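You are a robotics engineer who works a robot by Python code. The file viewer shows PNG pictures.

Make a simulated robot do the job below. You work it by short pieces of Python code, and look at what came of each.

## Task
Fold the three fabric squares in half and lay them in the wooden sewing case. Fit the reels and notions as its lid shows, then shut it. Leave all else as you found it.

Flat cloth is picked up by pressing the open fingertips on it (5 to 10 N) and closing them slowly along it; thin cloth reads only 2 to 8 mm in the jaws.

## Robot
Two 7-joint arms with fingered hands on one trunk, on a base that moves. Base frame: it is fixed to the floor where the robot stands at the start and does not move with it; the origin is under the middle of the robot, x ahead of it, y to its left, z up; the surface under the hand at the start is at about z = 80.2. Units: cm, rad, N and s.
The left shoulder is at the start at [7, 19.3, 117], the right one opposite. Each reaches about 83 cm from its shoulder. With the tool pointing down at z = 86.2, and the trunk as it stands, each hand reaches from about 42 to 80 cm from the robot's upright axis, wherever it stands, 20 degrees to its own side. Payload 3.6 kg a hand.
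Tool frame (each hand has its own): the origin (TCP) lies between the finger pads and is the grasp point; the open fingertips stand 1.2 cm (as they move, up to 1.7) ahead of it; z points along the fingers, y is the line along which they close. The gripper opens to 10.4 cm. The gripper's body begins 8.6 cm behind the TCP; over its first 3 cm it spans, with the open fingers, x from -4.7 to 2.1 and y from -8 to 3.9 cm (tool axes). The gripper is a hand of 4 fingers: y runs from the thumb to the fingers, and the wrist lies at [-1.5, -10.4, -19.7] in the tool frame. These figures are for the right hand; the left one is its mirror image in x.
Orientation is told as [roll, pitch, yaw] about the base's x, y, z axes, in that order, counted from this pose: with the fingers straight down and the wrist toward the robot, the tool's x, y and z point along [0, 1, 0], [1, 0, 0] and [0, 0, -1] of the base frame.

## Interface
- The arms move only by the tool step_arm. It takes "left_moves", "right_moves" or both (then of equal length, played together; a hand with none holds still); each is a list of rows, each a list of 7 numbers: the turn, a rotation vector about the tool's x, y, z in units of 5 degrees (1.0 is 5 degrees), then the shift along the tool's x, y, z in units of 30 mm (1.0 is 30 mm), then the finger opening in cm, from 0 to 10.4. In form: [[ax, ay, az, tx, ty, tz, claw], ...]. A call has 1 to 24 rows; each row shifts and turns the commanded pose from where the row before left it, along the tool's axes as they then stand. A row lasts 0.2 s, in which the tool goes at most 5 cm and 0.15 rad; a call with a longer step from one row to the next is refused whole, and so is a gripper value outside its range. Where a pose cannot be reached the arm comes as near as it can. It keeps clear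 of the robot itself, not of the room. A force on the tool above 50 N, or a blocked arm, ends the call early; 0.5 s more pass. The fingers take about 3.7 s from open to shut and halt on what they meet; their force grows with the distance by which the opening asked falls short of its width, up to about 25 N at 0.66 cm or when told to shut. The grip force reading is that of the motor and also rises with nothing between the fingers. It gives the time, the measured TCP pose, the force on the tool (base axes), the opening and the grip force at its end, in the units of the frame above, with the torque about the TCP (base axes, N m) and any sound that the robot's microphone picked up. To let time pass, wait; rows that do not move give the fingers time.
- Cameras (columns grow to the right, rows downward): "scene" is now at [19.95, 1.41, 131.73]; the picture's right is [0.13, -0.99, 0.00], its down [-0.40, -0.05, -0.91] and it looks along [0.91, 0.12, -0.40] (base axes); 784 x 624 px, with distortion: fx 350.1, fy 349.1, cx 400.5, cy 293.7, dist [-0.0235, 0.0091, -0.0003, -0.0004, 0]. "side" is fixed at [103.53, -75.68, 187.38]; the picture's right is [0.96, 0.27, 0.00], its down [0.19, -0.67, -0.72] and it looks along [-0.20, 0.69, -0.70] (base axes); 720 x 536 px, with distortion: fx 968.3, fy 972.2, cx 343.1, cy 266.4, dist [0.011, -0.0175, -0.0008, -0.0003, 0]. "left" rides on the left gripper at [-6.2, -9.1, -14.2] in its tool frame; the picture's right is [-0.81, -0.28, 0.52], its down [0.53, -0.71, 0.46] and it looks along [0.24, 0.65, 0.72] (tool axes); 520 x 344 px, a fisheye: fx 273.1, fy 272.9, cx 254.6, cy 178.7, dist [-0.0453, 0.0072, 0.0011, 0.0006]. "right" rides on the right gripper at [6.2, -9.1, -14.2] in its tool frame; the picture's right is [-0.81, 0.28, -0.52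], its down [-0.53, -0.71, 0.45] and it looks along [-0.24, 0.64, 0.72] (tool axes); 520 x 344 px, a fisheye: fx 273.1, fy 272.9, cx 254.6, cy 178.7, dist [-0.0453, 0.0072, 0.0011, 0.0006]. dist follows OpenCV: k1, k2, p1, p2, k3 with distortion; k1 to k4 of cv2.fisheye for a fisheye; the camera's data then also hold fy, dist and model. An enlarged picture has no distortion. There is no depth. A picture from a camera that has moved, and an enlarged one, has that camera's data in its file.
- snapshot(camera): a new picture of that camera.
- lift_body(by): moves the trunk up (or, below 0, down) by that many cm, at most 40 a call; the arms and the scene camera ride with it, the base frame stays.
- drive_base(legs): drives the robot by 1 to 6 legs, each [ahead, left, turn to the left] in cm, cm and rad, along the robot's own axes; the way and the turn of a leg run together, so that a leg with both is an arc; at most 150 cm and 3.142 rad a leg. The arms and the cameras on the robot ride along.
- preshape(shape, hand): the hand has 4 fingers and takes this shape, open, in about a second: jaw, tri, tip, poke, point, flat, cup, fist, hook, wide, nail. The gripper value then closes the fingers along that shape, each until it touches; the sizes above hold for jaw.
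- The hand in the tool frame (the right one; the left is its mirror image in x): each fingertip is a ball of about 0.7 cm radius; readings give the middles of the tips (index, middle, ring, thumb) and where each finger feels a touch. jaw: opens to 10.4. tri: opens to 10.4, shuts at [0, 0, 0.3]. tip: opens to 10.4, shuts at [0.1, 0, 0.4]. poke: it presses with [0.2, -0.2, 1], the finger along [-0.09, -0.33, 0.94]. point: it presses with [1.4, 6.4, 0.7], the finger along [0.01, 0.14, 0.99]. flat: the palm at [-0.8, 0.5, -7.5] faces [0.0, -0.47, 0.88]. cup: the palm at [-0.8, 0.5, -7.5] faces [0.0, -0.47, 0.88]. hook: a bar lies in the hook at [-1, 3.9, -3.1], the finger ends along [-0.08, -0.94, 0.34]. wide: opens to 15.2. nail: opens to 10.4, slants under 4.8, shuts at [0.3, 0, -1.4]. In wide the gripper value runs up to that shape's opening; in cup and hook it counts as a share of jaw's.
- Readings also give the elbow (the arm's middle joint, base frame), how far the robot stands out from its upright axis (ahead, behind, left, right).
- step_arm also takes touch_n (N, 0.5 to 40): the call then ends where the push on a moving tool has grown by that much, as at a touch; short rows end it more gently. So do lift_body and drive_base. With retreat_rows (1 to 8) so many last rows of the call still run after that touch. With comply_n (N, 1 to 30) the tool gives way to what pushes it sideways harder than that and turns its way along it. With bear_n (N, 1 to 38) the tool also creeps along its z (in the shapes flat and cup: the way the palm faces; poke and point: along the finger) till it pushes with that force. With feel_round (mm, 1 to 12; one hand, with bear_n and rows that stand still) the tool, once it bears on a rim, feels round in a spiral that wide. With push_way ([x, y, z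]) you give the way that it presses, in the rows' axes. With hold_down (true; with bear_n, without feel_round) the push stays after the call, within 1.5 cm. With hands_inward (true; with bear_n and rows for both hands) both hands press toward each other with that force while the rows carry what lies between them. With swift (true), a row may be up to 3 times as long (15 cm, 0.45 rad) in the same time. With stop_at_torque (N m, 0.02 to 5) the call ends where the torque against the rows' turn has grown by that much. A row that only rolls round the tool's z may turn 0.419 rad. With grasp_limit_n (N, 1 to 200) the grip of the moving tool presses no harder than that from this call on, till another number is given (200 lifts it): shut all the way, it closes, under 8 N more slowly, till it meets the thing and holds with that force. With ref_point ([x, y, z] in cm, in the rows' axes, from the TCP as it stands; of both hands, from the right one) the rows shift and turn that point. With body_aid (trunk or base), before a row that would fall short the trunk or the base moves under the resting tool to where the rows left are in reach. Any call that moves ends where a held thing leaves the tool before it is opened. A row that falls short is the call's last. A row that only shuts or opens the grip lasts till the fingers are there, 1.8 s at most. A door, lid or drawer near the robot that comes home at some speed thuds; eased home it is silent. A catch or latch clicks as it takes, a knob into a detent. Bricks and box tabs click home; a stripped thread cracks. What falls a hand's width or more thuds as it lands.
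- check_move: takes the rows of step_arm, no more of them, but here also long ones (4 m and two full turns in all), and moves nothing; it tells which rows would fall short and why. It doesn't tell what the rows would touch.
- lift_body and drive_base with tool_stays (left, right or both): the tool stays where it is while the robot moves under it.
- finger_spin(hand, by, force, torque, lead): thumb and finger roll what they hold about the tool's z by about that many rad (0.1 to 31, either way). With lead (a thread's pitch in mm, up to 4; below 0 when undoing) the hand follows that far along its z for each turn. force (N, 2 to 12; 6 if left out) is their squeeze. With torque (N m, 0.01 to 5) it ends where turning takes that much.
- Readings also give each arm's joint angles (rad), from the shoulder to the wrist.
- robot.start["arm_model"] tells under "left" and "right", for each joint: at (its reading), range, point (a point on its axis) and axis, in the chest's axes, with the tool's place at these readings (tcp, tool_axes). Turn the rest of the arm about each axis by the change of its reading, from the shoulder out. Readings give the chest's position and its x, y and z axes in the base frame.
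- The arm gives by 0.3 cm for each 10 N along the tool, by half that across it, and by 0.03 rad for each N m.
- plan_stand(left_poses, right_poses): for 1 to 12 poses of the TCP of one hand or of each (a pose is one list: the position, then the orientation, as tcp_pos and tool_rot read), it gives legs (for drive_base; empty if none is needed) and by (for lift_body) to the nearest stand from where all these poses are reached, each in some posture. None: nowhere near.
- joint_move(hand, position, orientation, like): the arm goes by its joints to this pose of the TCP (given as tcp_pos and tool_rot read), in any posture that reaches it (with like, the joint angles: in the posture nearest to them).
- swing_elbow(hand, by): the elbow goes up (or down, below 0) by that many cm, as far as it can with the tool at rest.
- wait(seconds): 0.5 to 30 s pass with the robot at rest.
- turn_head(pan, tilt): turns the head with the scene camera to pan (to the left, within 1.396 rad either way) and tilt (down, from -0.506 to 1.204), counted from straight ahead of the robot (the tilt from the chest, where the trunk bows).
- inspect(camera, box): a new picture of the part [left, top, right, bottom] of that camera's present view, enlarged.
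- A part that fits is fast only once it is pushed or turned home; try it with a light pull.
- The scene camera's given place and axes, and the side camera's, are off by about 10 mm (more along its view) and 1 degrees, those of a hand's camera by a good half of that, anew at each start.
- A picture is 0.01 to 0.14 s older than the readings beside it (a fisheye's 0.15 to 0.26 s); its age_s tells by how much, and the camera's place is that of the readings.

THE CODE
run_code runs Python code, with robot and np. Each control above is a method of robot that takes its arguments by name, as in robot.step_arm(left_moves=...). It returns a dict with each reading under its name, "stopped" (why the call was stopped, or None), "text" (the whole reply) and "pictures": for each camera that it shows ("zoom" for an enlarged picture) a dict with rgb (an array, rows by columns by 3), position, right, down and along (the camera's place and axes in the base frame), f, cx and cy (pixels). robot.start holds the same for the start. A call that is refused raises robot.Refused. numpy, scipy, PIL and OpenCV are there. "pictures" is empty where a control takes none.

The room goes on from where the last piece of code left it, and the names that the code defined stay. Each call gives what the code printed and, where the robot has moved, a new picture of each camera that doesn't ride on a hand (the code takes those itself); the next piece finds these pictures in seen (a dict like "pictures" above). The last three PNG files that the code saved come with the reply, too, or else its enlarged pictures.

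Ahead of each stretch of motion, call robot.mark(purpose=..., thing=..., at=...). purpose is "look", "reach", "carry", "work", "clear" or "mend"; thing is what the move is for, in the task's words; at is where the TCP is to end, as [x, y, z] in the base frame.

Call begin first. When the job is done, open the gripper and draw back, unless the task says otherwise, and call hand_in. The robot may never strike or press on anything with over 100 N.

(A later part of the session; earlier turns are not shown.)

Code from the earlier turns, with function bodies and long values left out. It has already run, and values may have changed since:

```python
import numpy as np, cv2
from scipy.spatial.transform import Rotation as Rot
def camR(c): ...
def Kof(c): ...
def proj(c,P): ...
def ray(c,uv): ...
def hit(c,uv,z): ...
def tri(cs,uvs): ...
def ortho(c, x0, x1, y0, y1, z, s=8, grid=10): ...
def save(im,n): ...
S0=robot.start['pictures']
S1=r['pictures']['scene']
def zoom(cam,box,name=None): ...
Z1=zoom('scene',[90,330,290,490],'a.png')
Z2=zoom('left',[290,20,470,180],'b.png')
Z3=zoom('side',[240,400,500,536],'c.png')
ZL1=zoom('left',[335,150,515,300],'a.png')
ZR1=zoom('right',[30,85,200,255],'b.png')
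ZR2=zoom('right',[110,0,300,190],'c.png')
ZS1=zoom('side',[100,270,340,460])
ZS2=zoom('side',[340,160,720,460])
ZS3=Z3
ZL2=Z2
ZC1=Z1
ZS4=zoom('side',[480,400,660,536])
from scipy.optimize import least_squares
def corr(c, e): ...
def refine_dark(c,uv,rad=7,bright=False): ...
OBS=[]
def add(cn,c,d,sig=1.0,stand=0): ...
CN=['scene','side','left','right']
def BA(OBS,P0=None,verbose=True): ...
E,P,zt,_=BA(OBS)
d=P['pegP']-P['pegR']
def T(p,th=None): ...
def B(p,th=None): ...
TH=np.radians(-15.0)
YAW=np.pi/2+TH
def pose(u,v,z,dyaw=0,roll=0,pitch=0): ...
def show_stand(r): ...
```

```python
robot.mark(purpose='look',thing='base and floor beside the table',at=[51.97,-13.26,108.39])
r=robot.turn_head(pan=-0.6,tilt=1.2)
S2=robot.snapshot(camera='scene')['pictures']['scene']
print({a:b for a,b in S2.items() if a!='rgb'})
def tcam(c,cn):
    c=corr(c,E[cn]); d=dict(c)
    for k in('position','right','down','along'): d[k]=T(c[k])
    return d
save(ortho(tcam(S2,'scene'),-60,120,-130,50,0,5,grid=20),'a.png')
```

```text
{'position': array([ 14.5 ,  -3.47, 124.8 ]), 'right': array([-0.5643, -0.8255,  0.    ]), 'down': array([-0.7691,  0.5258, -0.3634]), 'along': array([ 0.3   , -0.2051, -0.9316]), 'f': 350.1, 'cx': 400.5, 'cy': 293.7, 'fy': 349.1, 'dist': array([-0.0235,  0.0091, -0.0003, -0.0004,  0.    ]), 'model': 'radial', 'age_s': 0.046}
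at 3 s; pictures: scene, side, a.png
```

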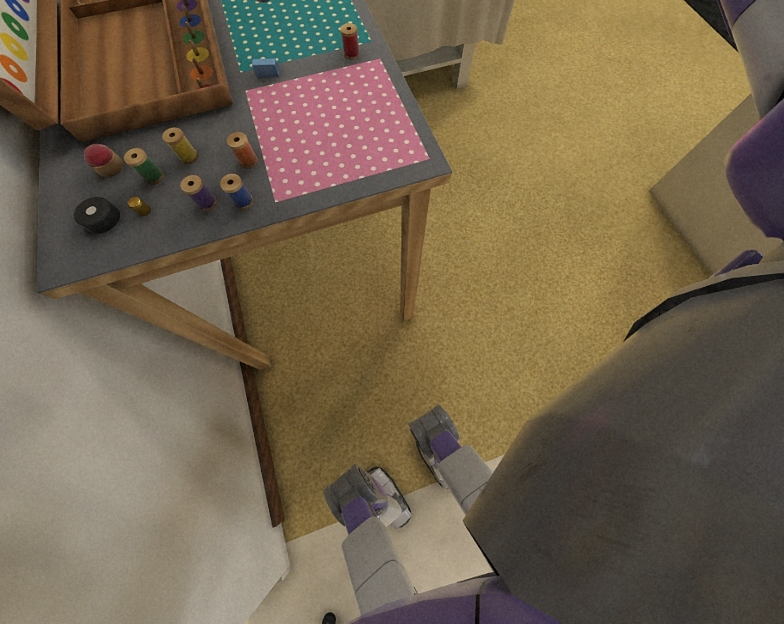

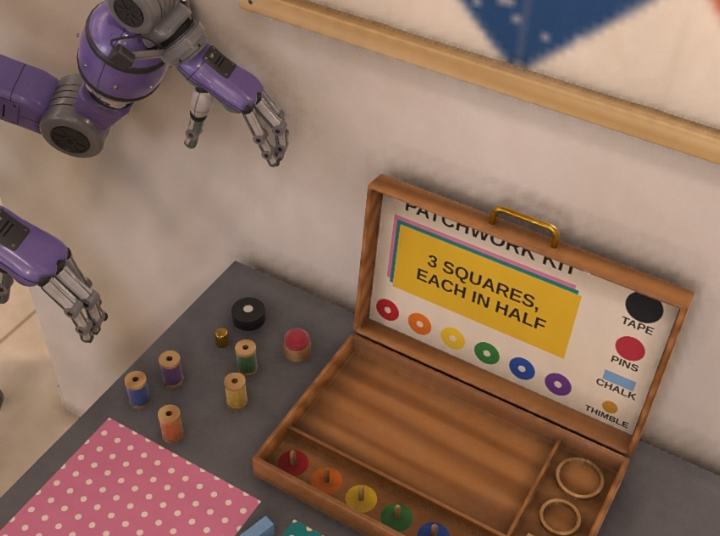

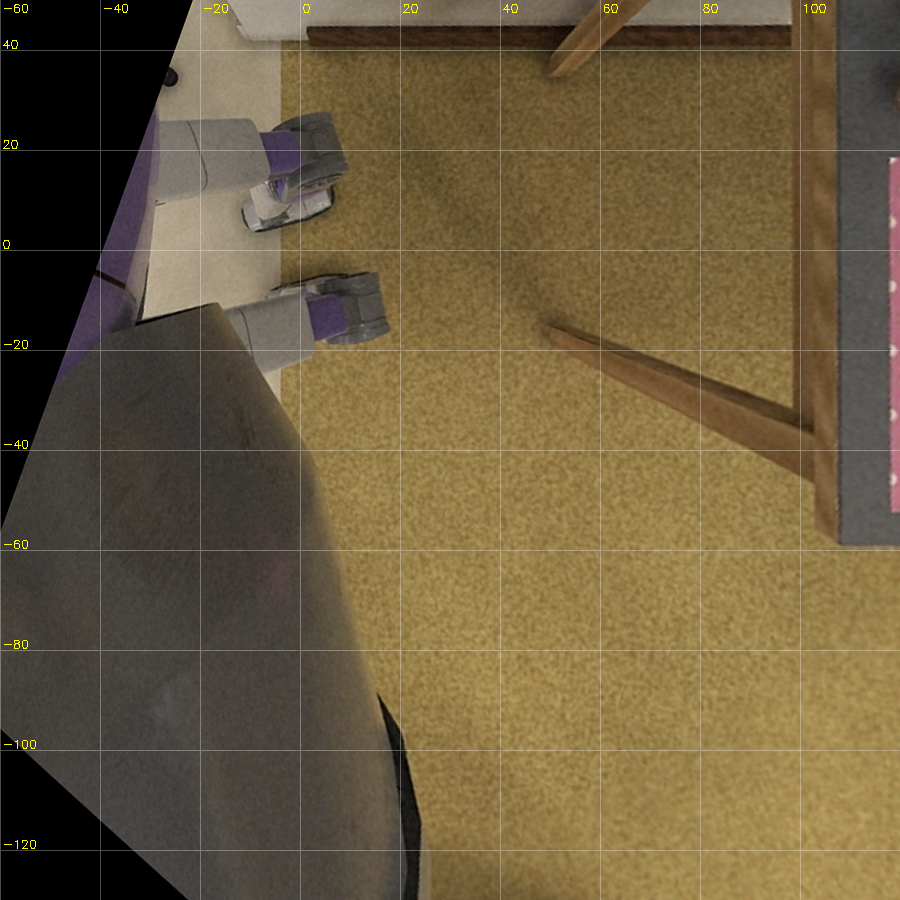

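```python
AM=robot.start['arm_model']
R0=np.array([[0,1,0],[1,0,0],[0,0,-1.]]).T  # columns: tool x,y,z in base
def rpy2R(r): return Rot.from_euler('xyz',r).as_matrix()@R0
def R2rpy(R): return Rot.from_matrix(R@R0.T).as_euler('xyz')
def fk(h,q,pts=False):
    m=AM[h]; R=np.eye(3); t=np.zeros(3); J=[]
    for i in range(7):
        a=np.array(m['axis'][i]); a=a/np.linalg.norm(a); p=np.array(m['point'][i])
        J.append((R@p+t,R@a))
        Ri=Rot.from_rotvec(a*(q[i]-m['at'][i])).as_matrix()
        t=R@(p-Ri@p)+t; R=R@Ri
    p=R@np.array(m['tcp'])+t; Rt=R@np.array(m['tool_axes']).T
    return (p,Rt,J) if pts else (p,Rt)
CH=np.array(robot.start['chest axes']).T; CP=np.array(robot.start['chest position'])
for h in('left','right'):
    p,R=fk(h,robot.start[h+'_joint angles']); print(CH@p+CP,R2rpy(CH@R))
def ik(h,p,R,q0,CHm=None,CPm=None,iters=80):
    CHm=CH if CHm is None else CHm; CPm=CP if CPm is None else CPm
    pc=CHm.T@(np.array(p)-CPm); Rc=CHm.T@R
    lo,hi=np.array(AM[h]['range']).T; lo=lo+0.03; hi=hi-0.03; q=np.clip(np.array(q0,float),lo,hi)
    for it in range(iters):
        pp,RR,J=fk(h,q,True)
        e=np.r_[(pc-pp)/30,Rot.from_matrix(Rc@RR.T).as_rotvec()]
        if np.linalg.norm(e)<1e-3: break
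        Jm=np.array([np.r_[np.cross(a,pp-o)/30,a] for o,a in J]).T
        free=np.ones(7,bool)
        for _ in range(3):
            Jf=Jm*free; dq=Jf.T@np.linalg.solve(Jf@Jf.T+0.002*np.eye(6),e)
            bad=((q<=lo+1e-6)&(dq<0))|((q>=hi-1e-6)&(dq>0))
            if not bad.any(): break
            free&=~bad
        dq*=min(1,0.25/max(1e-9,np.abs(dq).max())); q=np.clip(q+dq,lo,hi)
    pp,RR,J=fk(h,q,True)
    return q,np.linalg.norm(pc-pp),np.linalg.norm(Rot.from_matrix(Rc@RR.T).as_rotvec()),CHm@J[3][0]+CPm
qL=robot.start['left_joint angles']; qR=robot.start['right_joint angles']
for h,q0,s in(('left',qL,1),('right',qR,-1)):
  for z,pt in((80.7,0),(84,-0.35),(100,0)):
    print(h,'z',z,'pitch',pt)
    for y in (30,20,9,0,-10,-20):
        row=''
        for x in range(30,92,4):
            q,ep,er,el=ik(h,[x,s*y,z],rpy2R([0,pt,0]),q0)
            row+=(' %2d'%x if ep<0.2 and er<0.02 else '  .')
        print('%4d'%(s*y),row)
```

```text
[ 61.21949875  19.28369793 108.53024535] [-3.30188824e-05 -3.20089898e-03  2.18632620e-03]
[ 51.96237414 -13.2219971  108.43336185] [-0.00018813 -0.00060872 -0.00195713]
left z 80.7 pitch 0
  30   . 34 38 42 46 50 54 58 62 66 70 74  .  .  .  .
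  20   .  . 38 42 46 50 54 58 62 66 70 74  .  .  .  .
   9   . 34 38 42 46 50 54 58 62 66 70 74  .  .  .  .
   0  30 34 38 42 46 50 54 58 62 66 70  .  .  .  .  .
 -10  30 34 38 42 46 50 54 58 62 66  .  .  .  .  .  .
 -20  30 34 38 42 46 50 54 58  .  .  .  .  .  .  .  .
left z 84 pitch -0.35
  30   .  . 38 42 46 50 54 58 62 66 70 74 78  .  .  .
  20   .  .  . 42 46 50 54 58 62 66 70 74 78  .  .  .
   9   .  .  . 42 46 50 54 58 62 66 70 74 78  .  .  .
   0  30 34 38 42 46 50 54 58 62 66 70 74 78  .  .  .
 -10  30 34 38 42 46 50 54 58 62 66 70 74  .  .  .  .
 -20   . 34 38 42 46 50 54 58 62  .  .  .  .  .  .  .
left z 100 pitch 0
  30   .  .  . 42 46 50 54 58 62 66 70 74  .  .  .  .
  20   .  .  . 42 46 50 54 58 62 66 70 74  .  .  .  .
   9   .  .  . 42 46 50 54 58 62 66 70 74  .  .  .  .
   0   .  . 38 42 46 50 54 58 62 66 70 74  .  .  .  .
 -10  30 34 38 42 46 50 54 58 62 66 70  .  .  .  .  .
 -20  30 34 38 42 46 50 54 58 62  .  .  .  .  .  .  .
right z 80.7 pitch 0
 -30   .  . 38 42 46 50 54 58 62 66 70  .  .  .  .  .
 -20   .  .  . 42 46 50 54 58 62 66 70 74  .  .  .  .
  -9   . 34 38 42 46 50 54 58 62 66 70 74  .  .  .  .
   0  30 34 38 42 46 50 54 58 62 66 70  .  .  .  .  .
  10  30 34 38 42 46 50 54 58 62 66  .  .  .  .  .  .
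  20  30 34 38 42 46 50 54 58  .  .  .  .  .  .  .  .
right z 84 pitch -0.35
 -30   .  .  . 42 46 50 54 58 62 66 70 74 78  .  .  .
 -20   .  .  .  .  .  .  .  .  .  . 70 74 78  .  .  .
  -9   .  .  .  .  .  .  .  . 62 66 70 74 78  .  .  .
   0  30 34 38 42 46 50 54 58 62 66 70 74 78  .  .  .
  10   . 34 38 42 46 50 54 58 62 66 70 74  .  .  .  .
  20   . 34 38 42 46 50 54 58 62  .  .  .  .  .  .  .
right z 100 pitch 0
 -30   .  .  . 42 46 50 54 58 62 66 70 74  .  .  .  .
 -20   .  .  . 42 46 50 54 58 62 66 70 74  .  .  .  .
  -9   .  .  . 42 46 50 54 58 62 66 70 74  .  .  .  .
   0   .  . 38 42 46 50 54 58 62 66 70 74  .  .  .  .
  10  30 34 38 42 46 50 54 58 62 66 70  .  .  .  .  .
  20  30 34 38 42 46 50 54 58 62  .  .  .  .  .  .  .
at 3 s; pictures: none, as the robot has not moved
```

```python
rng=np.random.default_rng(0)
def sols(h,p,R,n=60):
    lo,hi=np.array(AM[h]['range']).T; out=[]
    for i in range(n):
        q,ep,er,el=ik(h,p,R,rng.uniform(lo,hi),iters=60)
        if ep<0.2 and er<0.02: out.append((q,el))
    return out
def summ(h,p,r):
    s=sols(h,p,rpy2R(r)); print(h,p,r,len(s))
    for sg in(-1,1):
        ss=sorted([a for a in s if np.sign(a[0][5])==sg],key=lambda a:a[1][2])
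        for a in (ss[:1]+ss[len(ss)//2:len(ss)//2+1]+ss[-1:]): print('   ',np.round(a[0],2),np.round(a[1]))
summ('left',[40,25,80.7],[0,0,0])
summ('right',[40,7,80.7],[0,0,0])
summ('right',[40,-22,80.7],[0,0,0])
summ('right',[77,-18,94],[0,-0.4,0])
summ('right',[65,-18,83],[0,-0.4,0])
summ('left',[77,0,94],[0,-0.4,0])
```

```text
left [40, 25, 80.7] [0, 0, 0] 27
    [ 0.42 -0.2   0.4   2.34  0.12 -1.61 -0.42] [ 8. 14. 86.]
    [ 2.2   1.24 -2.44  2.34  0.27 -0.95  1.67] [ 19.  48. 116.]
    [-0.56  2.54  0.02  2.34 -0.07 -0.87  2.58] [ 31.  37. 127.]
    [ 0.27  0.52  0.03  2.34 -2.79  1.42 -2.81] [ 4. 35. 90.]
    [ 1.49  1.34 -1.64  2.34 -2.8   1.01 -1.74] [ 15.  49. 112.]
    [-1.12  1.85  0.92  2.34 -2.83  0.97 -1.58] [ 18.  49. 115.]
right [40, 7, 80.7] [0, 0, 0] 32
    [ 0.56 -0.16 -0.79  2.   -0.5  -1.66  0.62] [ 11. -12.  87.]
    [ 0.37 -0.37 -0.64  2.   -0.67 -1.49  0.36] [ 6. -6. 88.]
    [ 2.    0.07 -2.09  2.    0.69 -1.46  2.18] [ 38. -19. 114.]
    [ 0.5  -0.23 -0.74  2.    2.58  1.6  -2.62] [  9. -10.  87.]
    [ 1.5   0.22 -1.64  2.   -2.78  1.74 -1.43] [ 33. -23. 100.]
    [ 2.48 -0.37 -2.5   2.   -2.23  0.95 -0.45] [ 34.  -6. 126.]
right [40, -22, 80.7] [0, 0, 0] 33
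    [ 0.4  -0.29  0.33  2.36  0.02 -1.59 -0.44] [  7. -11.  87.]
    [ 2.15  1.13 -2.39  2.36  0.27 -1.04  1.76] [ 22. -47. 116.]
    [-0.61  2.54  0.15  2.36  0.06 -0.94  2.49] [ 31. -37. 126.]
    [ 0.35  0.71 -0.22  2.36 -2.83  1.39 -2.51] [  6. -39.  93.]
    [ 1.24  1.25 -1.37  2.36 -2.81  1.15 -1.78] [ 16. -48. 108.]
    [-1.12  1.96  0.92  2.36 -2.83  1.06 -1.48] [ 21. -47. 115.]
right [77, -18, 94] [0, -0.4, 0] 26
    [ 1.34  0.05 -0.08  1.16  0.05 -0.96  0.06] [ 32. -21.  99.]
    [ 1.65  0.51 -1.09  1.16  0.46 -0.8   0.8 ] [ 34. -32. 107.]
    [ 2.34 -0.33  2.54  1.16 -0.63 -0.39 -1.9 ] [ 37. -11. 123.]
    [ 1.46  0.36 -0.65  1.16 -2.83  0.89 -2.64] [ 33. -29. 102.]
    [ 1.76  0.54 -1.32  1.16 -2.62  0.75 -2.2 ] [ 34. -33. 109.]
    [ 2.34 -0.33  2.54  1.16  2.51  0.39  1.24] [ 37. -11. 123.]
right [65, -18, 83] [0, -0.4, 0] 25
    [ 0.83 -0.01  0.02  1.64  0.01 -0.93 -0.02] [ 20. -19.  89.]
    [ 1.47  0.78 -1.38  1.64  0.09 -0.86  1.38] [ 28. -39. 104.]
    [ 2.14  0.6  -2.39  1.64  0.07 -0.81  2.17] [ 34. -35. 117.]
left [77, 0, 94] [0, -0.4, 0] 20
    [ 1.46 -0.17 -0.41  0.92 -0.22 -0.94  0.53] [ 34.  13. 102.]
    [ 1.68  0.07 -1.08  0.92  0.19 -0.94  0.96] [ 37.  19. 107.]
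    [ 2.27 -0.08 -2.54  0.93  1.   -0.54  1.78] [ 38.  15. 121.]
    [ 1.43 -0.26 -0.2   0.92  2.79  0.91 -2.74] [ 33.  11. 102.]
    [ 1.81  0.11 -1.38  0.92 -2.77  0.9  -2.01] [ 37.  20. 110.]
    [ 2.27 -0.08 -2.54  0.92 -2.14  0.54 -1.36] [ 38.  15. 121.]
at 3 s; pictures: none, as the robot has not moved
```

```python
ST={'r':r}
def upd(r): ST['r']=r; return r
def base_uv(r=None):
    r=r or ST['r']; x,y,h=r['robot x, y, heading']; p=T([x,y,0]); return np.array([p[0],p[1],h-TH])
def leg(a,b):
    th=b[2]-a[2]; c,s=np.cos(a[2]),np.sin(a[2]); d=np.array([[c,s],[-s,c]])@(np.array(b[:2])-a[:2])
    if abs(th)>1e-4:
        V=np.array([[np.sin(th),-(1-np.cos(th))],[1-np.cos(th),np.sin(th)]])/th; d=np.linalg.solve(V,d)
    return [float(d[0]),float(d[1]),float(th)]
def brief(r):
    s='t=%.1f stopped=%s base=%s\n'%(r['time_s'],r['stopped'],np.round(base_uv(r),3))
    for h in('left','right'):
        rp=np.array(r[h+'_tool_rot']); rp=R2rpy(Rot.from_rotvec([0,0,-YAW]).as_matrix()@rpy2R(rp))
        s+=' %s uvz=%s rpy=%s F=%s w=%.2f gf=%.1f elbow=%s q=%s\n'%(h[0],np.round(T(r[h+'_tcp_pos']),2),np.round(rp,3),np.round(T(r[h+'_wrist_force']),1),r[h+'_grip_width'],r[h+'_grip_force'],np.round(T(r[h+'_elbow'])),np.round(r[h+'_joint angles'],2))
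    ex=[l for l in r['text'].split('\n') if not l.startswith(('time_s','left_tcp','left_tool','left_wrist_force:','left_ft','left_grip','left_shape','left_fingertips','left_joint','left_elbow','right_tcp','right_tool','right_wrist_force:','right_ft','right_grip','right_shape','right_fingertips','right_joint','right_elbow','robot x','stands out','chest axes','head pan','trunk travel'))]
    print(s+' | '.join(ex))
a=base_uv(); w=np.array([32,-52,np.radians(52)]); g=np.array([80,-47,np.pi/2])
legs=[leg(a,w),leg(w,g)]; print(legs)
robot.mark(purpose='reach',thing='pink fabric square',at=list(B([60.7,14,108.5])))
r=upd(robot.drive_base(legs=legs)); brief(r)
r=upd(robot.turn_head(pan=0.0,tilt=0.85)); print(r['text'])
```

```text
[[-2.0693394894823003, -62.40404704756899, 0.6437718232379019], [20.73276676701764, -44.56943150336717, 0.6632251157578452]]
t=13.3 stopped=None base=[ 80.63  -47.842   1.57 ]
 l uvz=[ 60.97  13.51 108.51] rpy=[-0.002 -0.002  0.007] F=[-0.1 -0.  -0.4] w=10.35 gf=0.0 elbow=[ 55. -13. 104.] q=[ 1.54  0.21 -0.17  1.64  0.28 -2.    0.2 ]
 r uvz=[ 93.52   4.37 108.41] rpy=[0. 0. 0.] F=[0.2 0.1 0. ] w=10.38 gf=0.1 elbow=[120. -16. 117.] q=[ 2.    0.78 -1.12  2.04 -2.04  1.71 -2.03]
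chest position: [66.71, -61.78, 117.94]
time_s: 14.8
left_tcp_pos: [62.46, -2.71, 108.5]
left_tool_rot: [-0.002, -0.002, 1.316]
left_wrist_force: [0.1, -0.1, -0.1]
left_ft_torque: [0.03, 0.02, 0.01]
left_grip_width: 10.35
left_grip_force: 0.1
left_shape: jaw
left_fingertips: [[-0.65, 5.78, 0.36], [1.2, 5.94, 0.38], [2.81, 6.05, -0.08], [0.03, -5.87, 0.21]]
left_joint angles: [1.541, 0.211, -0.168, 1.642, 0.284, -2.004, 0.199]
left_elbow: [49.9, -26.5, 104.3]
right_tcp_pos: [91.55, -19.97, 108.38]
right_tool_rot: [0.0, 0.0, 1.309]
right_wrist_force: [0.3, 0.2, 0.0]
right_ft_torque: [-0.02, 0.05, 0.02]
right_grip_width: 10.38
right_grip_force: 0.1
right_shape: jaw
right_fingertips: [[0.57, 5.87, 0.27], [-1.03, 5.89, 0.44], [-2.8, 5.88, 0.0], [-0.01, -5.95, 0.2]]
right_joint angles: [2.005, 0.778, -1.122, 2.035, -2.037, 1.71, -2.028]
right_elbow: [111.4, -46.8, 116.9]
trunk travel left (down, up): [-40.3, 13.3]
robot x, y, heading: [65.52, -67.07, 1.308]
stands out: [69.0, 26.0, 31.0, 46.0]
chest position: [66.78, -61.77, 117.94]
chest axes: [[0.2255, 0.8537, -0.4694], [-0.9668, 0.2554, 0.0], [0.1199, 0.4538, 0.883]]
head pan, tilt: [0.0, 0.85]
at 15 s; pictures: scene, side
```

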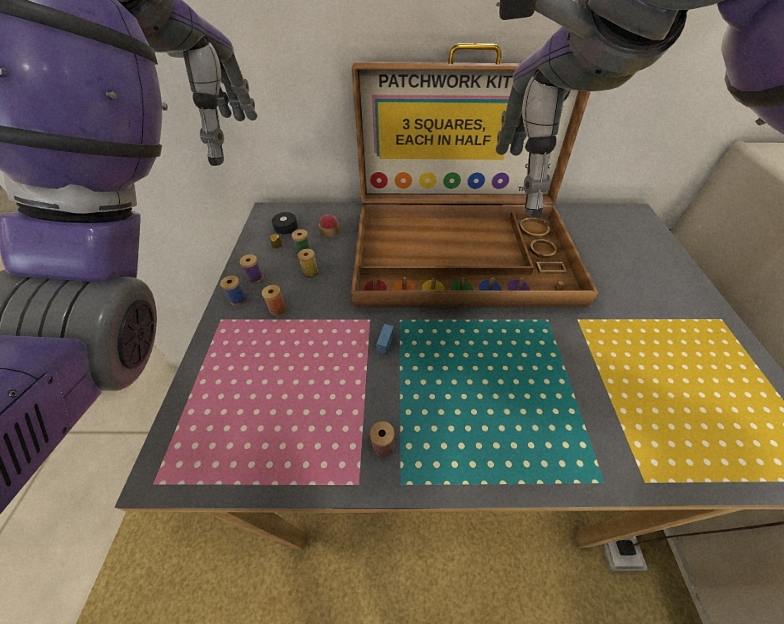

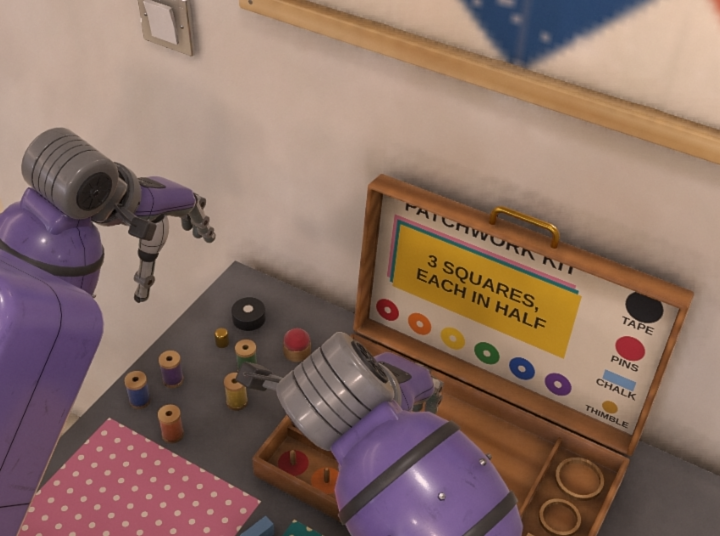

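```python
S3=robot.snapshot(camera='scene')['pictures']['scene']
ZA=zoom('scene',[210,195,360,330],'a.png')
ZB=zoom('scene',[340,185,480,325],'b.png')
ZC=zoom('scene',[470,185,610,325],'c.png')
L3=robot.snapshot(camera='left')['pictures']['left']; R3=robot.snapshot(camera='right')['pictures']['right']
for z in(ZA,ZB,ZC):
    print(z['rgb'].shape,{n:tuple(np.round(proj(corr(z,E['scene']),P[n])[0]).astype(int).tolist()) for n in P if (0<proj(corr(z,E['scene']),P[n])[0]).all() and (proj(corr(z,E['scene']),P[n])[0]<780).all()})
```

```text
(630, 784, 3) {'blue': (129, 400), 'cFL': (699, 450), 'green': (453, 183), 'orange': (321, 444), 'pBL': (88, 578), 'pBR': (778, 577), 'purple': (216, 300), 'tape': (381, 113), 'yellow': (483, 274)}
(630, 784, 3) {'cFL': (127, 479), 'pBR': (203, 602), 'pegB': (751, 416), 'pegG': (618, 415), 'pegO': (355, 414), 'pegR': (226, 415), 'pegY': (488, 416), 'tBL': (337, 601)}
(630, 784, 3) {'cFR': (635, 476), 'pegB': (167, 416), 'pegG': (35, 416), 'pegP': (297, 416), 'tBR': (416, 601), 'yBL': (550, 603)}
at 15 s; pictures: a.png, b.png, c.png
```

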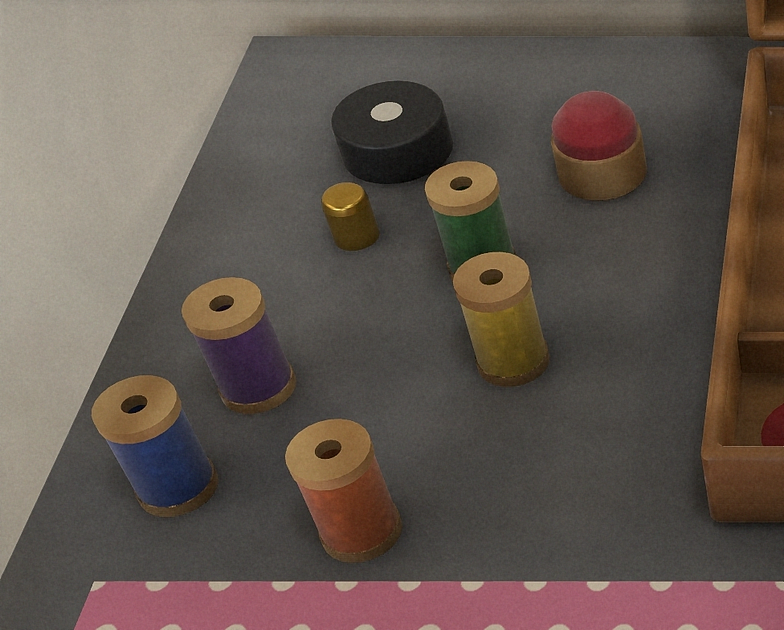

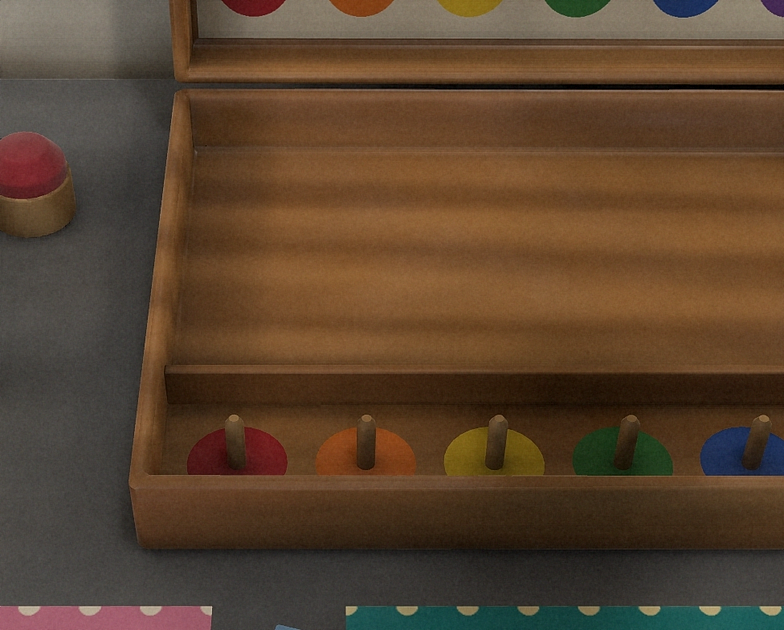

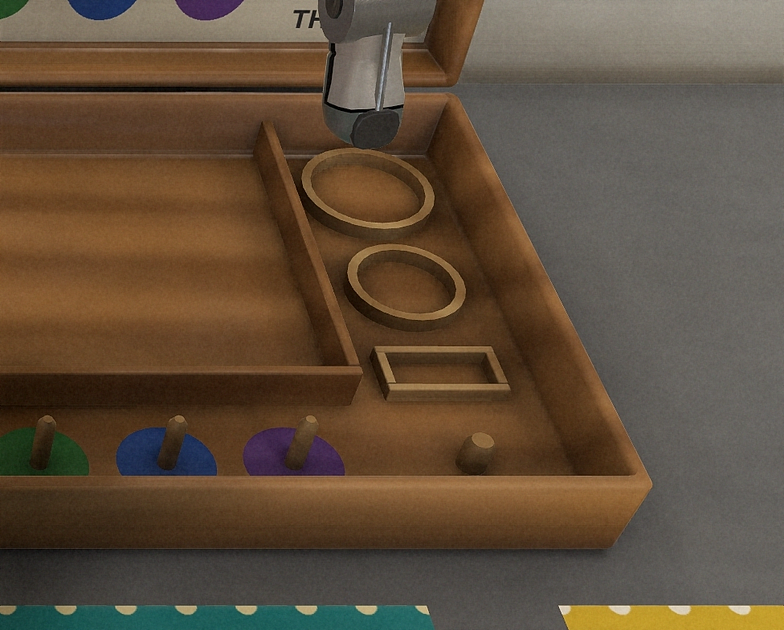

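```python
save(np.vstack([cv2.resize(L3['rgb'],None,fx=1.6,fy=1.6,interpolation=cv2.INTER_CUBIC),cv2.resize(R3['rgb'],None,fx=1.6,fy=1.6,interpolation=cv2.INTER_CUBIC)]),'a.png')
ZD=zoom('scene',[340,30,610,230],'b.png')
save(ortho(tcam(S3,'scene'),44,142,-25,42,80.25,11,grid=5),'c.png')
```

```text
at 15 s; pictures: a.png, b.png, c.png
```

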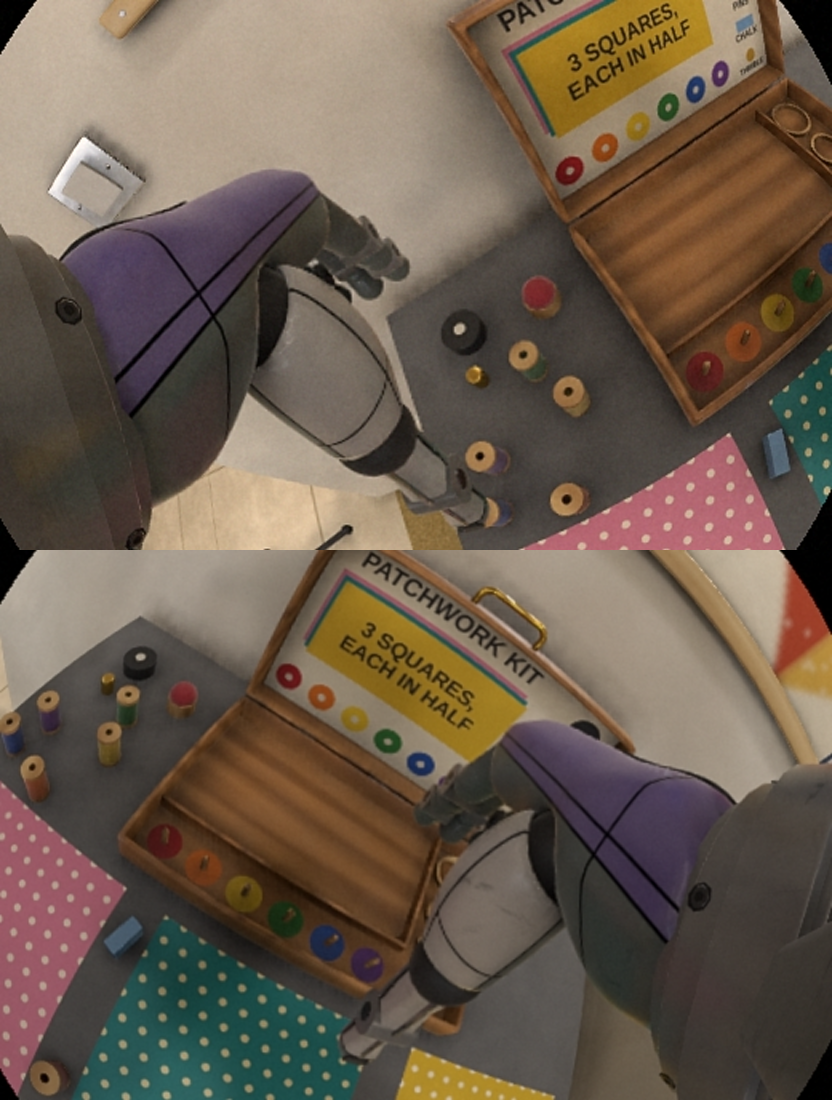

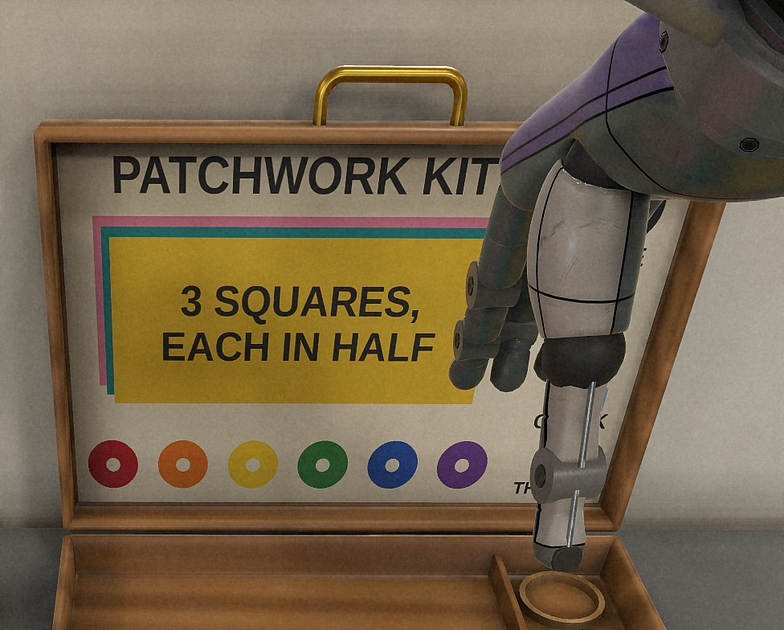

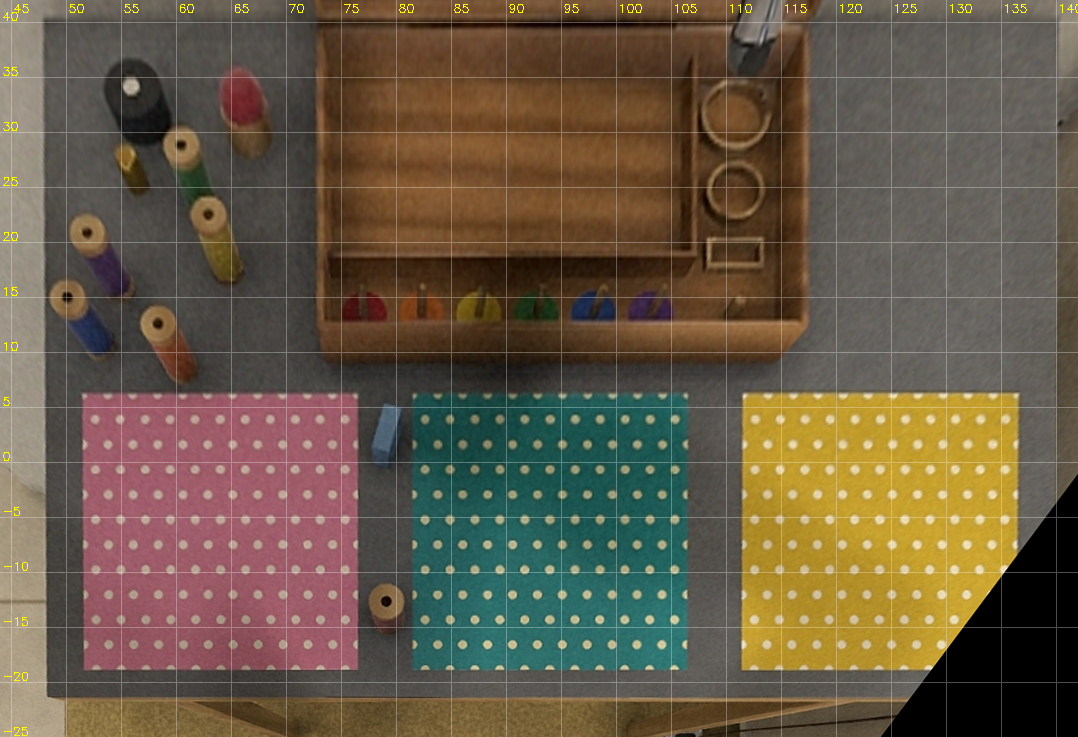

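```python
add('scene',ZA,dict(blue=(134,404),purple=(222,303),orange=(328,449),yellow=(491,276),green=(461,183),tape=(386.5,111.5),pBL=(94,582)),1.3,1)
add('scene',ZB,dict(pBR=(212,607),tBL=(346,606),pegR=(233.5,418),pegO=(366.5,418),pegY=(499,418),pegG=(631,418.5),pegB=(763,419),divL=(165,368),flBL=(195,152),baseR=(237,463),baseO=(366,463),baseY=(494,463)),1.3,1)
add('scene',ZC,dict(pegG=(48,419),pegB=(180,419),pegP=(311,419),tBR=(427,606),yBL=(558,605),ringT=(368.5,189),ringP=(406,283),post=(482,440),divC=(357,370),divB=(267,123)),1.3,1)
add('side',ZS3,dict(divL=(137,195),baseR=(147.5,295),baseO=(240,343.5),baseY=(335.5,393)),1.5)
add('left',ZL2,dict(ringT=(48,260),ringP=(92,234),post=(168,188),divC=(145,217)),2)
add('right',ZR2,dict(ringT=(348,229),ringP=(383,263),post=(439,316),divB=(316,209)),2)
add('scene',S3,dict(pFL=(154,484),pFR=(359,484),tFL=(400,483),tFR=(603,483),yFL=(644,481),yBR=(722,319),red=(382,433)),0.7,1)
add('scene',ZD,dict(lidTL=(35,129),hanL=(320,124),hanR=(457,125),lidBL=(64,529),dotR=(113,465),dotP=(462,465)),2,1)
add('side',ZS2,dict(lidTL=(81,46),hanL=(305,113),hanR=(416,155),lidBL=(54,307),dotR=(115,269.5),dotP=(423,404)),2)
ZR3=zoom('right',[60,150,270,300],'a.png'); ZL3=zoom('left',[260,160,400,335],'b.png'); save(ZS4['rgb'],'c.png')
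E,P,zt,DS=BA(OBS,P)
for n in P: print(n,np.round(T(P[n]),2))
```

```text
cost 37.13938801127821 n 151 zt 80.18345562783622 stands [ 0.024 -0.46   0.002]
scene [-0.15  0.41 -0.01] [ 0.63 -0.01  0.56]
side [-0.01 -0.02 -0.51] [-0.1   0.    1.12]
left [ 0.02 -0.49  0.19] [-0.43 -0.11  0.23]
right [-0.46 -0.35  0.11] [ 0.12 -0.04 -0.58]
[('right', 'post', array([ 0.6, -2.3])), ('scene', 'blue', array([-0. ,  2.4]))]
baseO [81.93 13.   81.04]
baseR [76.83 13.03 81.  ]
baseY [87.01 13.04 81.01]
blue [52.92 11.01 84.77]
cFL [73.46  9.19 84.16]
cFR [113.87   9.55  84.  ]
divB [105.11  33.21  82.84]
divC [105.33  16.8   82.54]
divL [73.88 16.65 82.65]
dotP [102.28  37.46  87.61]
dotR [76.78 37.51 87.51]
flBL [73.91 33.34 80.85]
green [62.22 23.34 84.76]
hanL [ 89.63  38.97 108.65]
hanR [ 97.59  38.97 108.65]
lidBL [73.2  34.31 84.18]
lidTL [ 73.31  37.07 108.83]
orange [60.32  8.9  84.76]
pBL [51.25  6.5  80.19]
pBR [76.14  6.58 80.17]
pFL [ 51.32 -18.26  80.18]
pFR [ 76.13 -18.31  80.18]
pegB [97.17 12.99 83.61]
pegG [92.07 13.   83.6 ]
pegO [81.88 13.03 83.6 ]
pegP [102.26  13.01  83.61]
pegR [76.84 13.01 83.6 ]
pegY [87.   12.98 83.61]
post [109.31  13.01  82.41]
purple [54.54 16.26 84.76]
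red [ 78.96 -13.69  84.76]
ringP [109.39  23.22  81.6 ]
ringT [109.5   29.94  81.48]
tBL [81.15  6.6  80.18]
tBR [106.07   6.59  80.18]
tFL [ 81.13 -18.17  80.19]
tFR [105.86 -18.31  80.18]
tape [56.88 31.39 82.29]
yBL [111.01   6.59  80.19]
yBR [136.08   6.73  80.18]
yFL [111.05 -18.13  80.18]
yFR [134.96 -17.84  80.18]
yellow [64.43 17.75 84.76]
at 15 s; pictures: a.png, b.png, c.png
```

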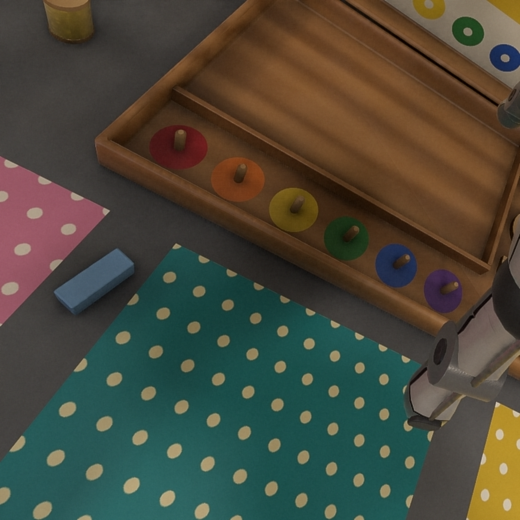

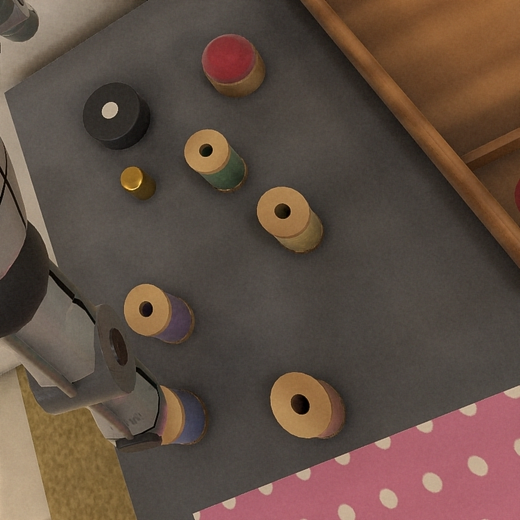

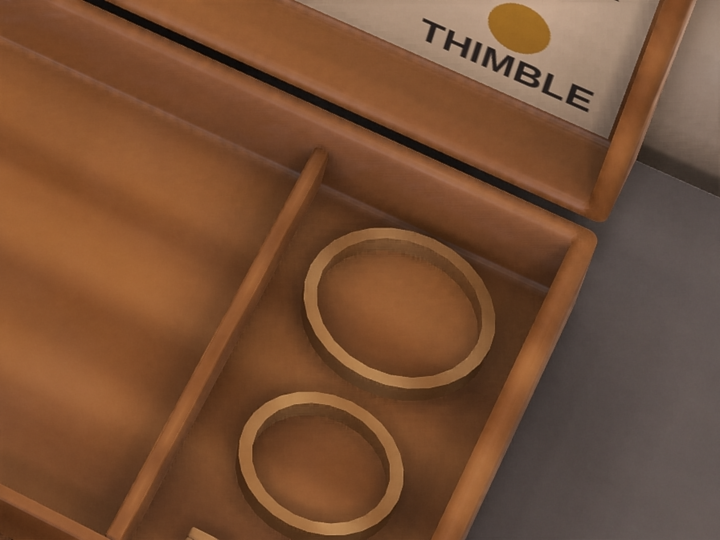

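```python
from scipy.interpolate import PchipInterpolator
from scipy.ndimage import gaussian_filter1d
RY=Rot.from_rotvec([0,0,YAW]).as_matrix()
def Rw(rpy): return RY@rpy2R(rpy)      # rpy counted in the frame that faces the wall
def cur(h,r=None):
    r=r or ST['r']; return np.array(r[h+'_tcp_pos'],float),rpy2R(r[h+'_tool_rot'])
def cur_t(h,r=None):
    p,R=cur(h,r); return T(p),R2rpy(RY.T@R)
GR={'left':10.4,'right':10.4}
def dense(h,wps,start=None,N=60):
    # wps: list of (uvz, rpy or None, grip or None)
    p,rp=cur_t(h) if start is None else start[:2]
    g=GR[h] if start is None else start[2]
    K=[np.r_[p,rp,g]]
    for w in wps:
        k=K[-1].copy()
        if w[0] is not None: k[:3]=w[0]
        if len(w)>1 and w[1] is not None: k[3:6]=w[1]
        if len(w)>2 and w[2] is not None: k[6]=w[2]
        K.append(k)
    K=np.array(K); n=len(K)-1; s=np.linspace(0,n,n*N+1)
    return np.stack([np.interp(s,np.arange(n+1),K[:,j]) for j in range(7)],1)
def plan(L=None,R=None,step=3.6,ang=0.12,rnd=1.5,gstep=0.55,startL=None,startR=None,minrows=1,ease=True):
    D={}
    if L is not None: D['left']=dense('left',L,startL)
    if R is not None: D['right']=dense('right',R,startR)
    ds=np.zeros(len(next(iter(D.values())))-1)
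    for K in D.values():
        d=np.diff(K,axis=0)
        ds=np.maximum(ds,np.max([np.linalg.norm(d[:,:3],axis=1)/step,np.linalg.norm(d[:,3:6],axis=1)/ang,np.abs(d[:,6])/gstep],axis=0))
    S=np.r_[0,np.cumsum(ds+1e-9)]; tot=S[-1]
    ss=np.linspace(0,tot,max(50,int(tot*30)))
    n=max(minrows,int(np.ceil(tot+(1.6 if ease and tot>1 else 0))))
    w=np.ones(n)
    if ease and n>=4: w[0]=w[-1]=0.4; w[1]=w[-2]=0.8
    elif ease and n==3: w[0]=w[-1]=0.6
    if tot/w.sum()>1.22: 
        w=np.r_[w[:len(w)//2],1,w[len(w)//2:]]
    tt=np.r_[0,np.cumsum(w)]/w.sum()*tot
    out={}; poses={}
    for h,K in D.items():
        K2=np.stack([np.interp(ss,S,K[:,j]) for j in range(7)],1)
        if rnd>0:
            sg=rnd/step/(ss[1]-ss[0]); pad=len(K2)-1
            ext=np.vstack([2*K2[0]-K2[:0:-1],K2,2*K2[-1]-K2[-2::-1]])
            K2[:,:6]=gaussian_filter1d(ext[:,:6],min(sg,pad/4.1),axis=0)[pad:pad+len(K2)]
        K3=np.stack([np.interp(tt,ss,K2[:,j]) for j in range(7)],1); poses[h]=K3
        out[h]=rows_from(K3)
    return out,poses
def rows_from(K3):
    rows=[]
    for a,b in zip(K3[:-1],K3[1:]):
        Ra,Rb=Rw(a[3:6]),Rw(b[3:6])
        rv=Rot.from_matrix(Ra.T@Rb).as_rotvec()/np.radians(5); t=Ra.T@B(b[:3]-a[:3])/3
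        rows.append([float(x) for x in np.r_[rv,t,np.clip(b[6],0,10.4)]])
    return rows
def check(pl):
    out=pl[0]; n=len(next(iter(out.values())))
    r=robot.check_move(**{h+'_moves':v[:24] for h,v in out.items()}); print(n,'rows;',r['text']); return r
def check_wp(L=None,R=None):
    kw={}
    for h,w in(('left',L),('right',R)):
        if w is not None: kw[h+'_moves']=rows_from(dense(h,w,N=1))
    r=robot.check_move(**kw); print(r['text']); return r
def run(pl,quiet=False,**kw):
    out=pl[0]; n=len(next(iter(out.values()))); nc=int(np.ceil(n/24)); m=int(np.ceil(n/nc))
    for i in range(0,n,m):
        r=upd(robot.step_arm(**{h+'_moves':v[i:i+m] for h,v in out.items()},**kw))
        for h,v in out.items(): GR[h]=v[i:i+m][-1][6]
        if r['stopped']: break
    if not quiet: brief(r)
    return r
def here(p):
    dx,dy,dt=DS[-3:]
    return T((np.asarray(p)-[90,-20,0])@Rot.from_rotvec([0,0,dt]).as_matrix().T+[90+dx,-20+dy,0])
for n in ['pBL','pBR','pFL','pFR','tBL','tBR','tFL','tFR','divL','divC','flBL','divB']: print(n,np.round(here(P[n]),2))
RO=0.09
def two(u,v,z,pitch=0,g=None,hw=9.0):
    return ((u-hw,v,z),(-RO,pitch,0),g),((u+hw,v,z),(RO,pitch,0),g)
seq=[two(63.8,-6.3,88,0,6),two(63.8,-6.3,81.5),two(63.8,-6.3,99,0,0),two(80,10,100,-0.3),two(89.5,29.5,97,-0.45),two(89.5,29.5,93,-0.45),two(89.5,19,83,-0.45)]
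_=check_wp([s[0] for s in seq],[s[1] for s in seq])
```

```text
pBL [51.39  5.97 80.19]
pBR [76.28  6.1  80.17]
pFL [ 51.52 -18.8   80.18]
pFR [ 76.32 -18.78  80.18]
tBL [81.28  6.14 80.18]
tBR [106.21   6.19  80.18]
tFL [ 81.33 -18.63  80.19]
tFR [106.06 -18.71  80.18]
divL [73.99 16.16 82.65]
divC [105.44  16.4   82.54]
flBL [73.98 32.86 80.85]
divB [105.18  32.81  82.84]
right hand would fall short: row 7 (row 7: joint 5 at its end (1 is at the shoulder); short by 7.0 cm and 0.0 rad; another posture of the arm reaches the last pose; with body_aid the robot looks for a place from which the rows are in reach)
left fingertips at the last pose, as now bent (base frame): [[84.6, 2.5, 85.3], [83.1, 3.1, 85.1], [81.4, 3.5, 85.4], [81.3, -7.5, 80.3]]
right fingertips at the last pose, as now bent (base frame): [[100.8, -1.8, 85.3], [102.5, -2.1, 85.1], [104.1, -2.6, 85.3], [98.7, -12.2, 80.3]]
at 15 s; pictures: scene, side
```

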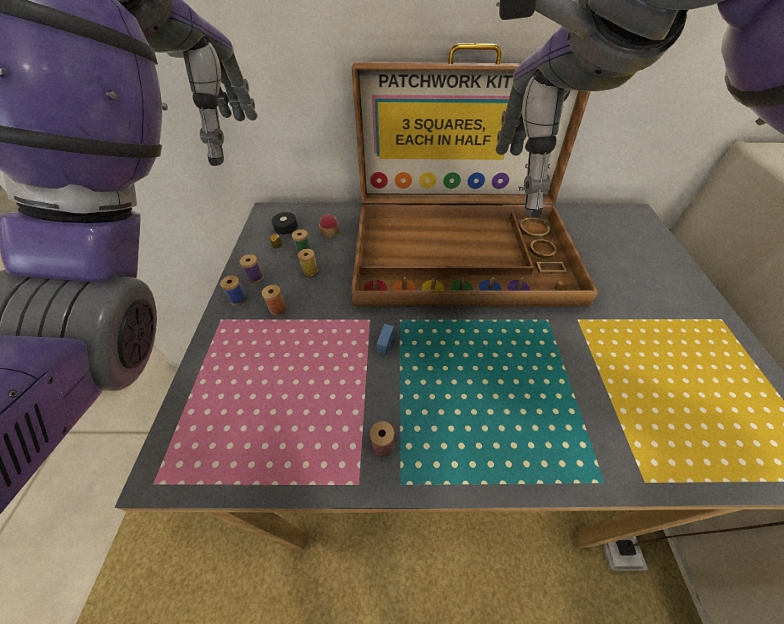

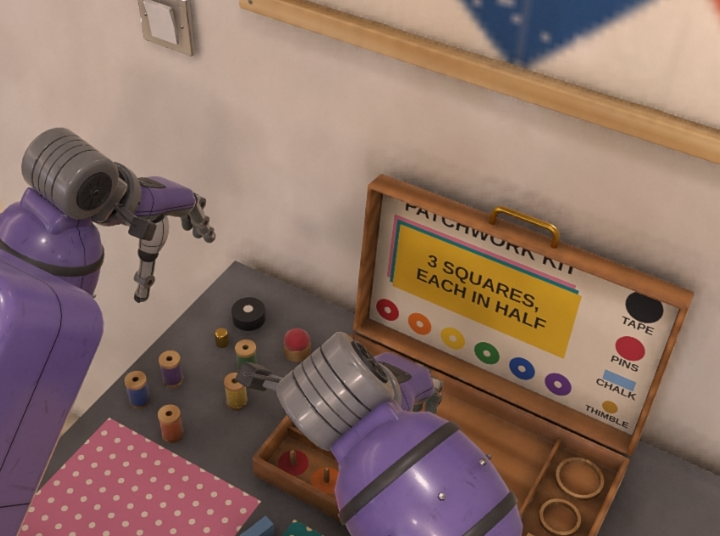

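```python
def short(r): print('   ',' | '.join(l for l in r['text'].split('\n') if 'fingertips' not in l))
def cw(L=None,R=None):
    kw={}
    for h,w in(('left',L),('right',R)):
        if w is not None: kw[h+'_moves']=rows_from(dense(h,w,N=1))
    r=robot.check_move(**kw); short(r); return r
for uc in (63.8,93.7):
  for p1,p2 in((-0.45,-0.3),(-0.3,-0.3),(-0.3,-0.2),(-0.2,-0.1),(0,0)):
    seq=[two(uc,-6.3,88,0,6),two(uc,-6.3,81.5),two(uc,-6.3,99,0,0),two((uc+2*89.5)/3,10,100,p1/2),two(89.5,30,97,p1),two(89.5,30,93,p1),two(89.5,24,87,(p1+p2)/2),two(89.5,19,82.5,p2)]
    print(uc,p1,p2); cw([s[0] for s in seq],[s[1] for s in seq])
```

```text
63.8 -0.45 -0.3
    every row is in reach
63.8 -0.3 -0.3
    every row is in reach
63.8 -0.3 -0.2
    every row is in reach
63.8 -0.2 -0.1
    every row is in reach
63.8 0 0
    left hand would fall short: row 5, 6 (row 5: the arm is stretched; short by 2.1 cm and 0.0 rad; another posture of the arm reaches the last pose; with body_aid the robot looks for a place from which the rows are in reach)
93.7 -0.45 -0.3
    every row is in reach
93.7 -0.3 -0.3
    every row is in reach
93.7 -0.3 -0.2
    every row is in reach
93.7 -0.2 -0.1
    every row is in reach
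93.7 0 0
    left hand would fall short: row 5, 6 (row 5: the arm is stretched; short by 2.2 cm and 0.0 rad; another posture of the arm reaches the last pose; with body_aid the robot looks for a place from which the rows are in reach)
at 15 s; pictures: scene, side
```

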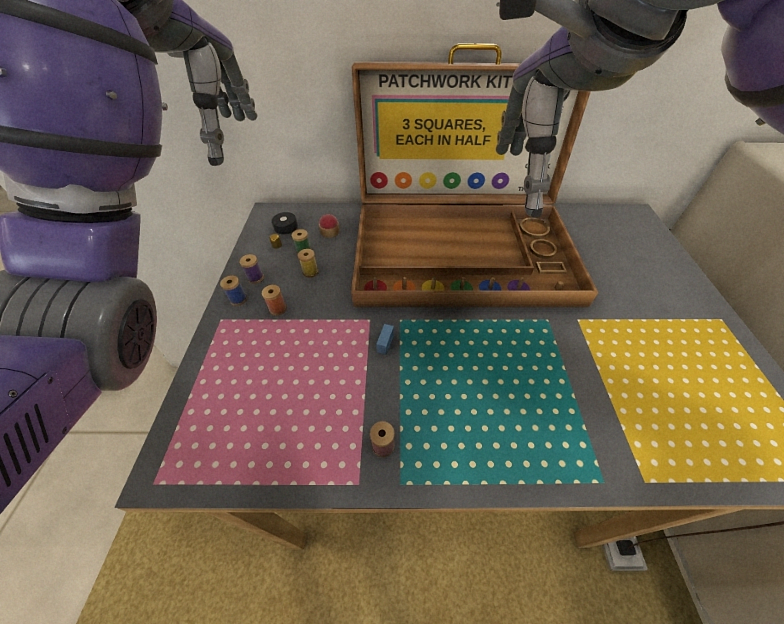

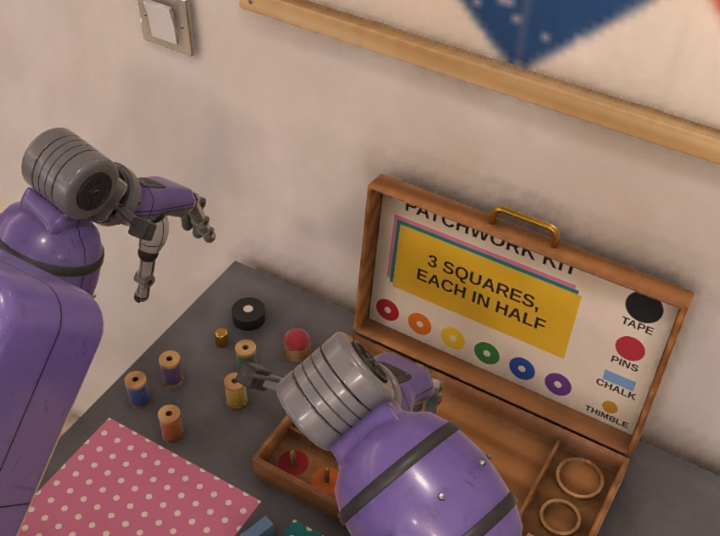

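```python
robot.mark(purpose='reach',thing='pink fabric square',at=list(B([54.9,-6.35,83])))
seq=[two(63.85,-6.35,91,0,6.6),two(63.85,-6.35,83,0,5.5)]
pl=plan([s[0] for s in seq],[s[1] for s in seq],rnd=2.0)
c=check(pl)
if 'short' not in c['text']:
    r=run(pl); print(r['left_fingertips'],r['right_fingertips'])
    def hands(n='a.png'):
        global HL,HR
        HL=robot.snapshot(camera='left')['pictures']['left']; HR=robot.snapshot(camera='right')['pictures']['right']
        save(np.vstack([cv2.resize(x['rgb'],None,fx=1.5,fy=1.5,interpolation=cv2.INTER_CUBIC) for x in(HL,HR)]),n)
    hands()
```

```text
12 rows; every row is in reach
left fingertips at the last pose, as now bent (base frame): [[53.4, -14.9, 82.8], [51.8, -14.4, 82.5], [50.1, -13.8, 82.8], [49.8, -26.0, 82.8]]
right fingertips at the last pose, as now bent (base frame): [[69.6, -19.3, 82.8], [71.2, -19.6, 82.5], [72.9, -20.1, 82.8], [67.1, -30.7, 82.8]]
t=17.6 stopped=None base=[ 80.646 -47.827   1.57 ]
 l uvz=[54.8  -6.35 82.98] rpy=[-0.091  0.005 -0.004] F=[ 0.1  0.2 -0.1] w=5.83 gf=1.1 elbow=[ 40. -42.  94.] q=[ 0.31  0.73  0.02  2.31  0.56 -1.35  0.5 ]
 r uvz=[72.89 -6.35 83.  ] rpy=[ 0.087 -0.003 -0.003] F=[-0.1  0.1  0. ] w=5.65 gf=1.6 elbow=[104. -11. 107.] q=[ 1.74  0.23 -1.79  2.04 -2.62  1.59 -1.22]
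left joints allow a turn about the tool's z of: [3.84, -1.047] | right joints allow a turn about the tool's z of: [5.411, -1.571] | chest position: [66.78, -61.78, 118.01]
[[-0.63, 3.38, 0.41], [1.12, 3.47, 0.43], [2.7, 3.5, 0.07], [0.05, -3.74, 0.29]] [[0.64, 3.41, 0.42], [-1.13, 3.39, 0.41], [-2.73, 3.49, -0.02], [0.03, -3.63, 0.28]]
at 18 s; pictures: scene, side, a.png
```

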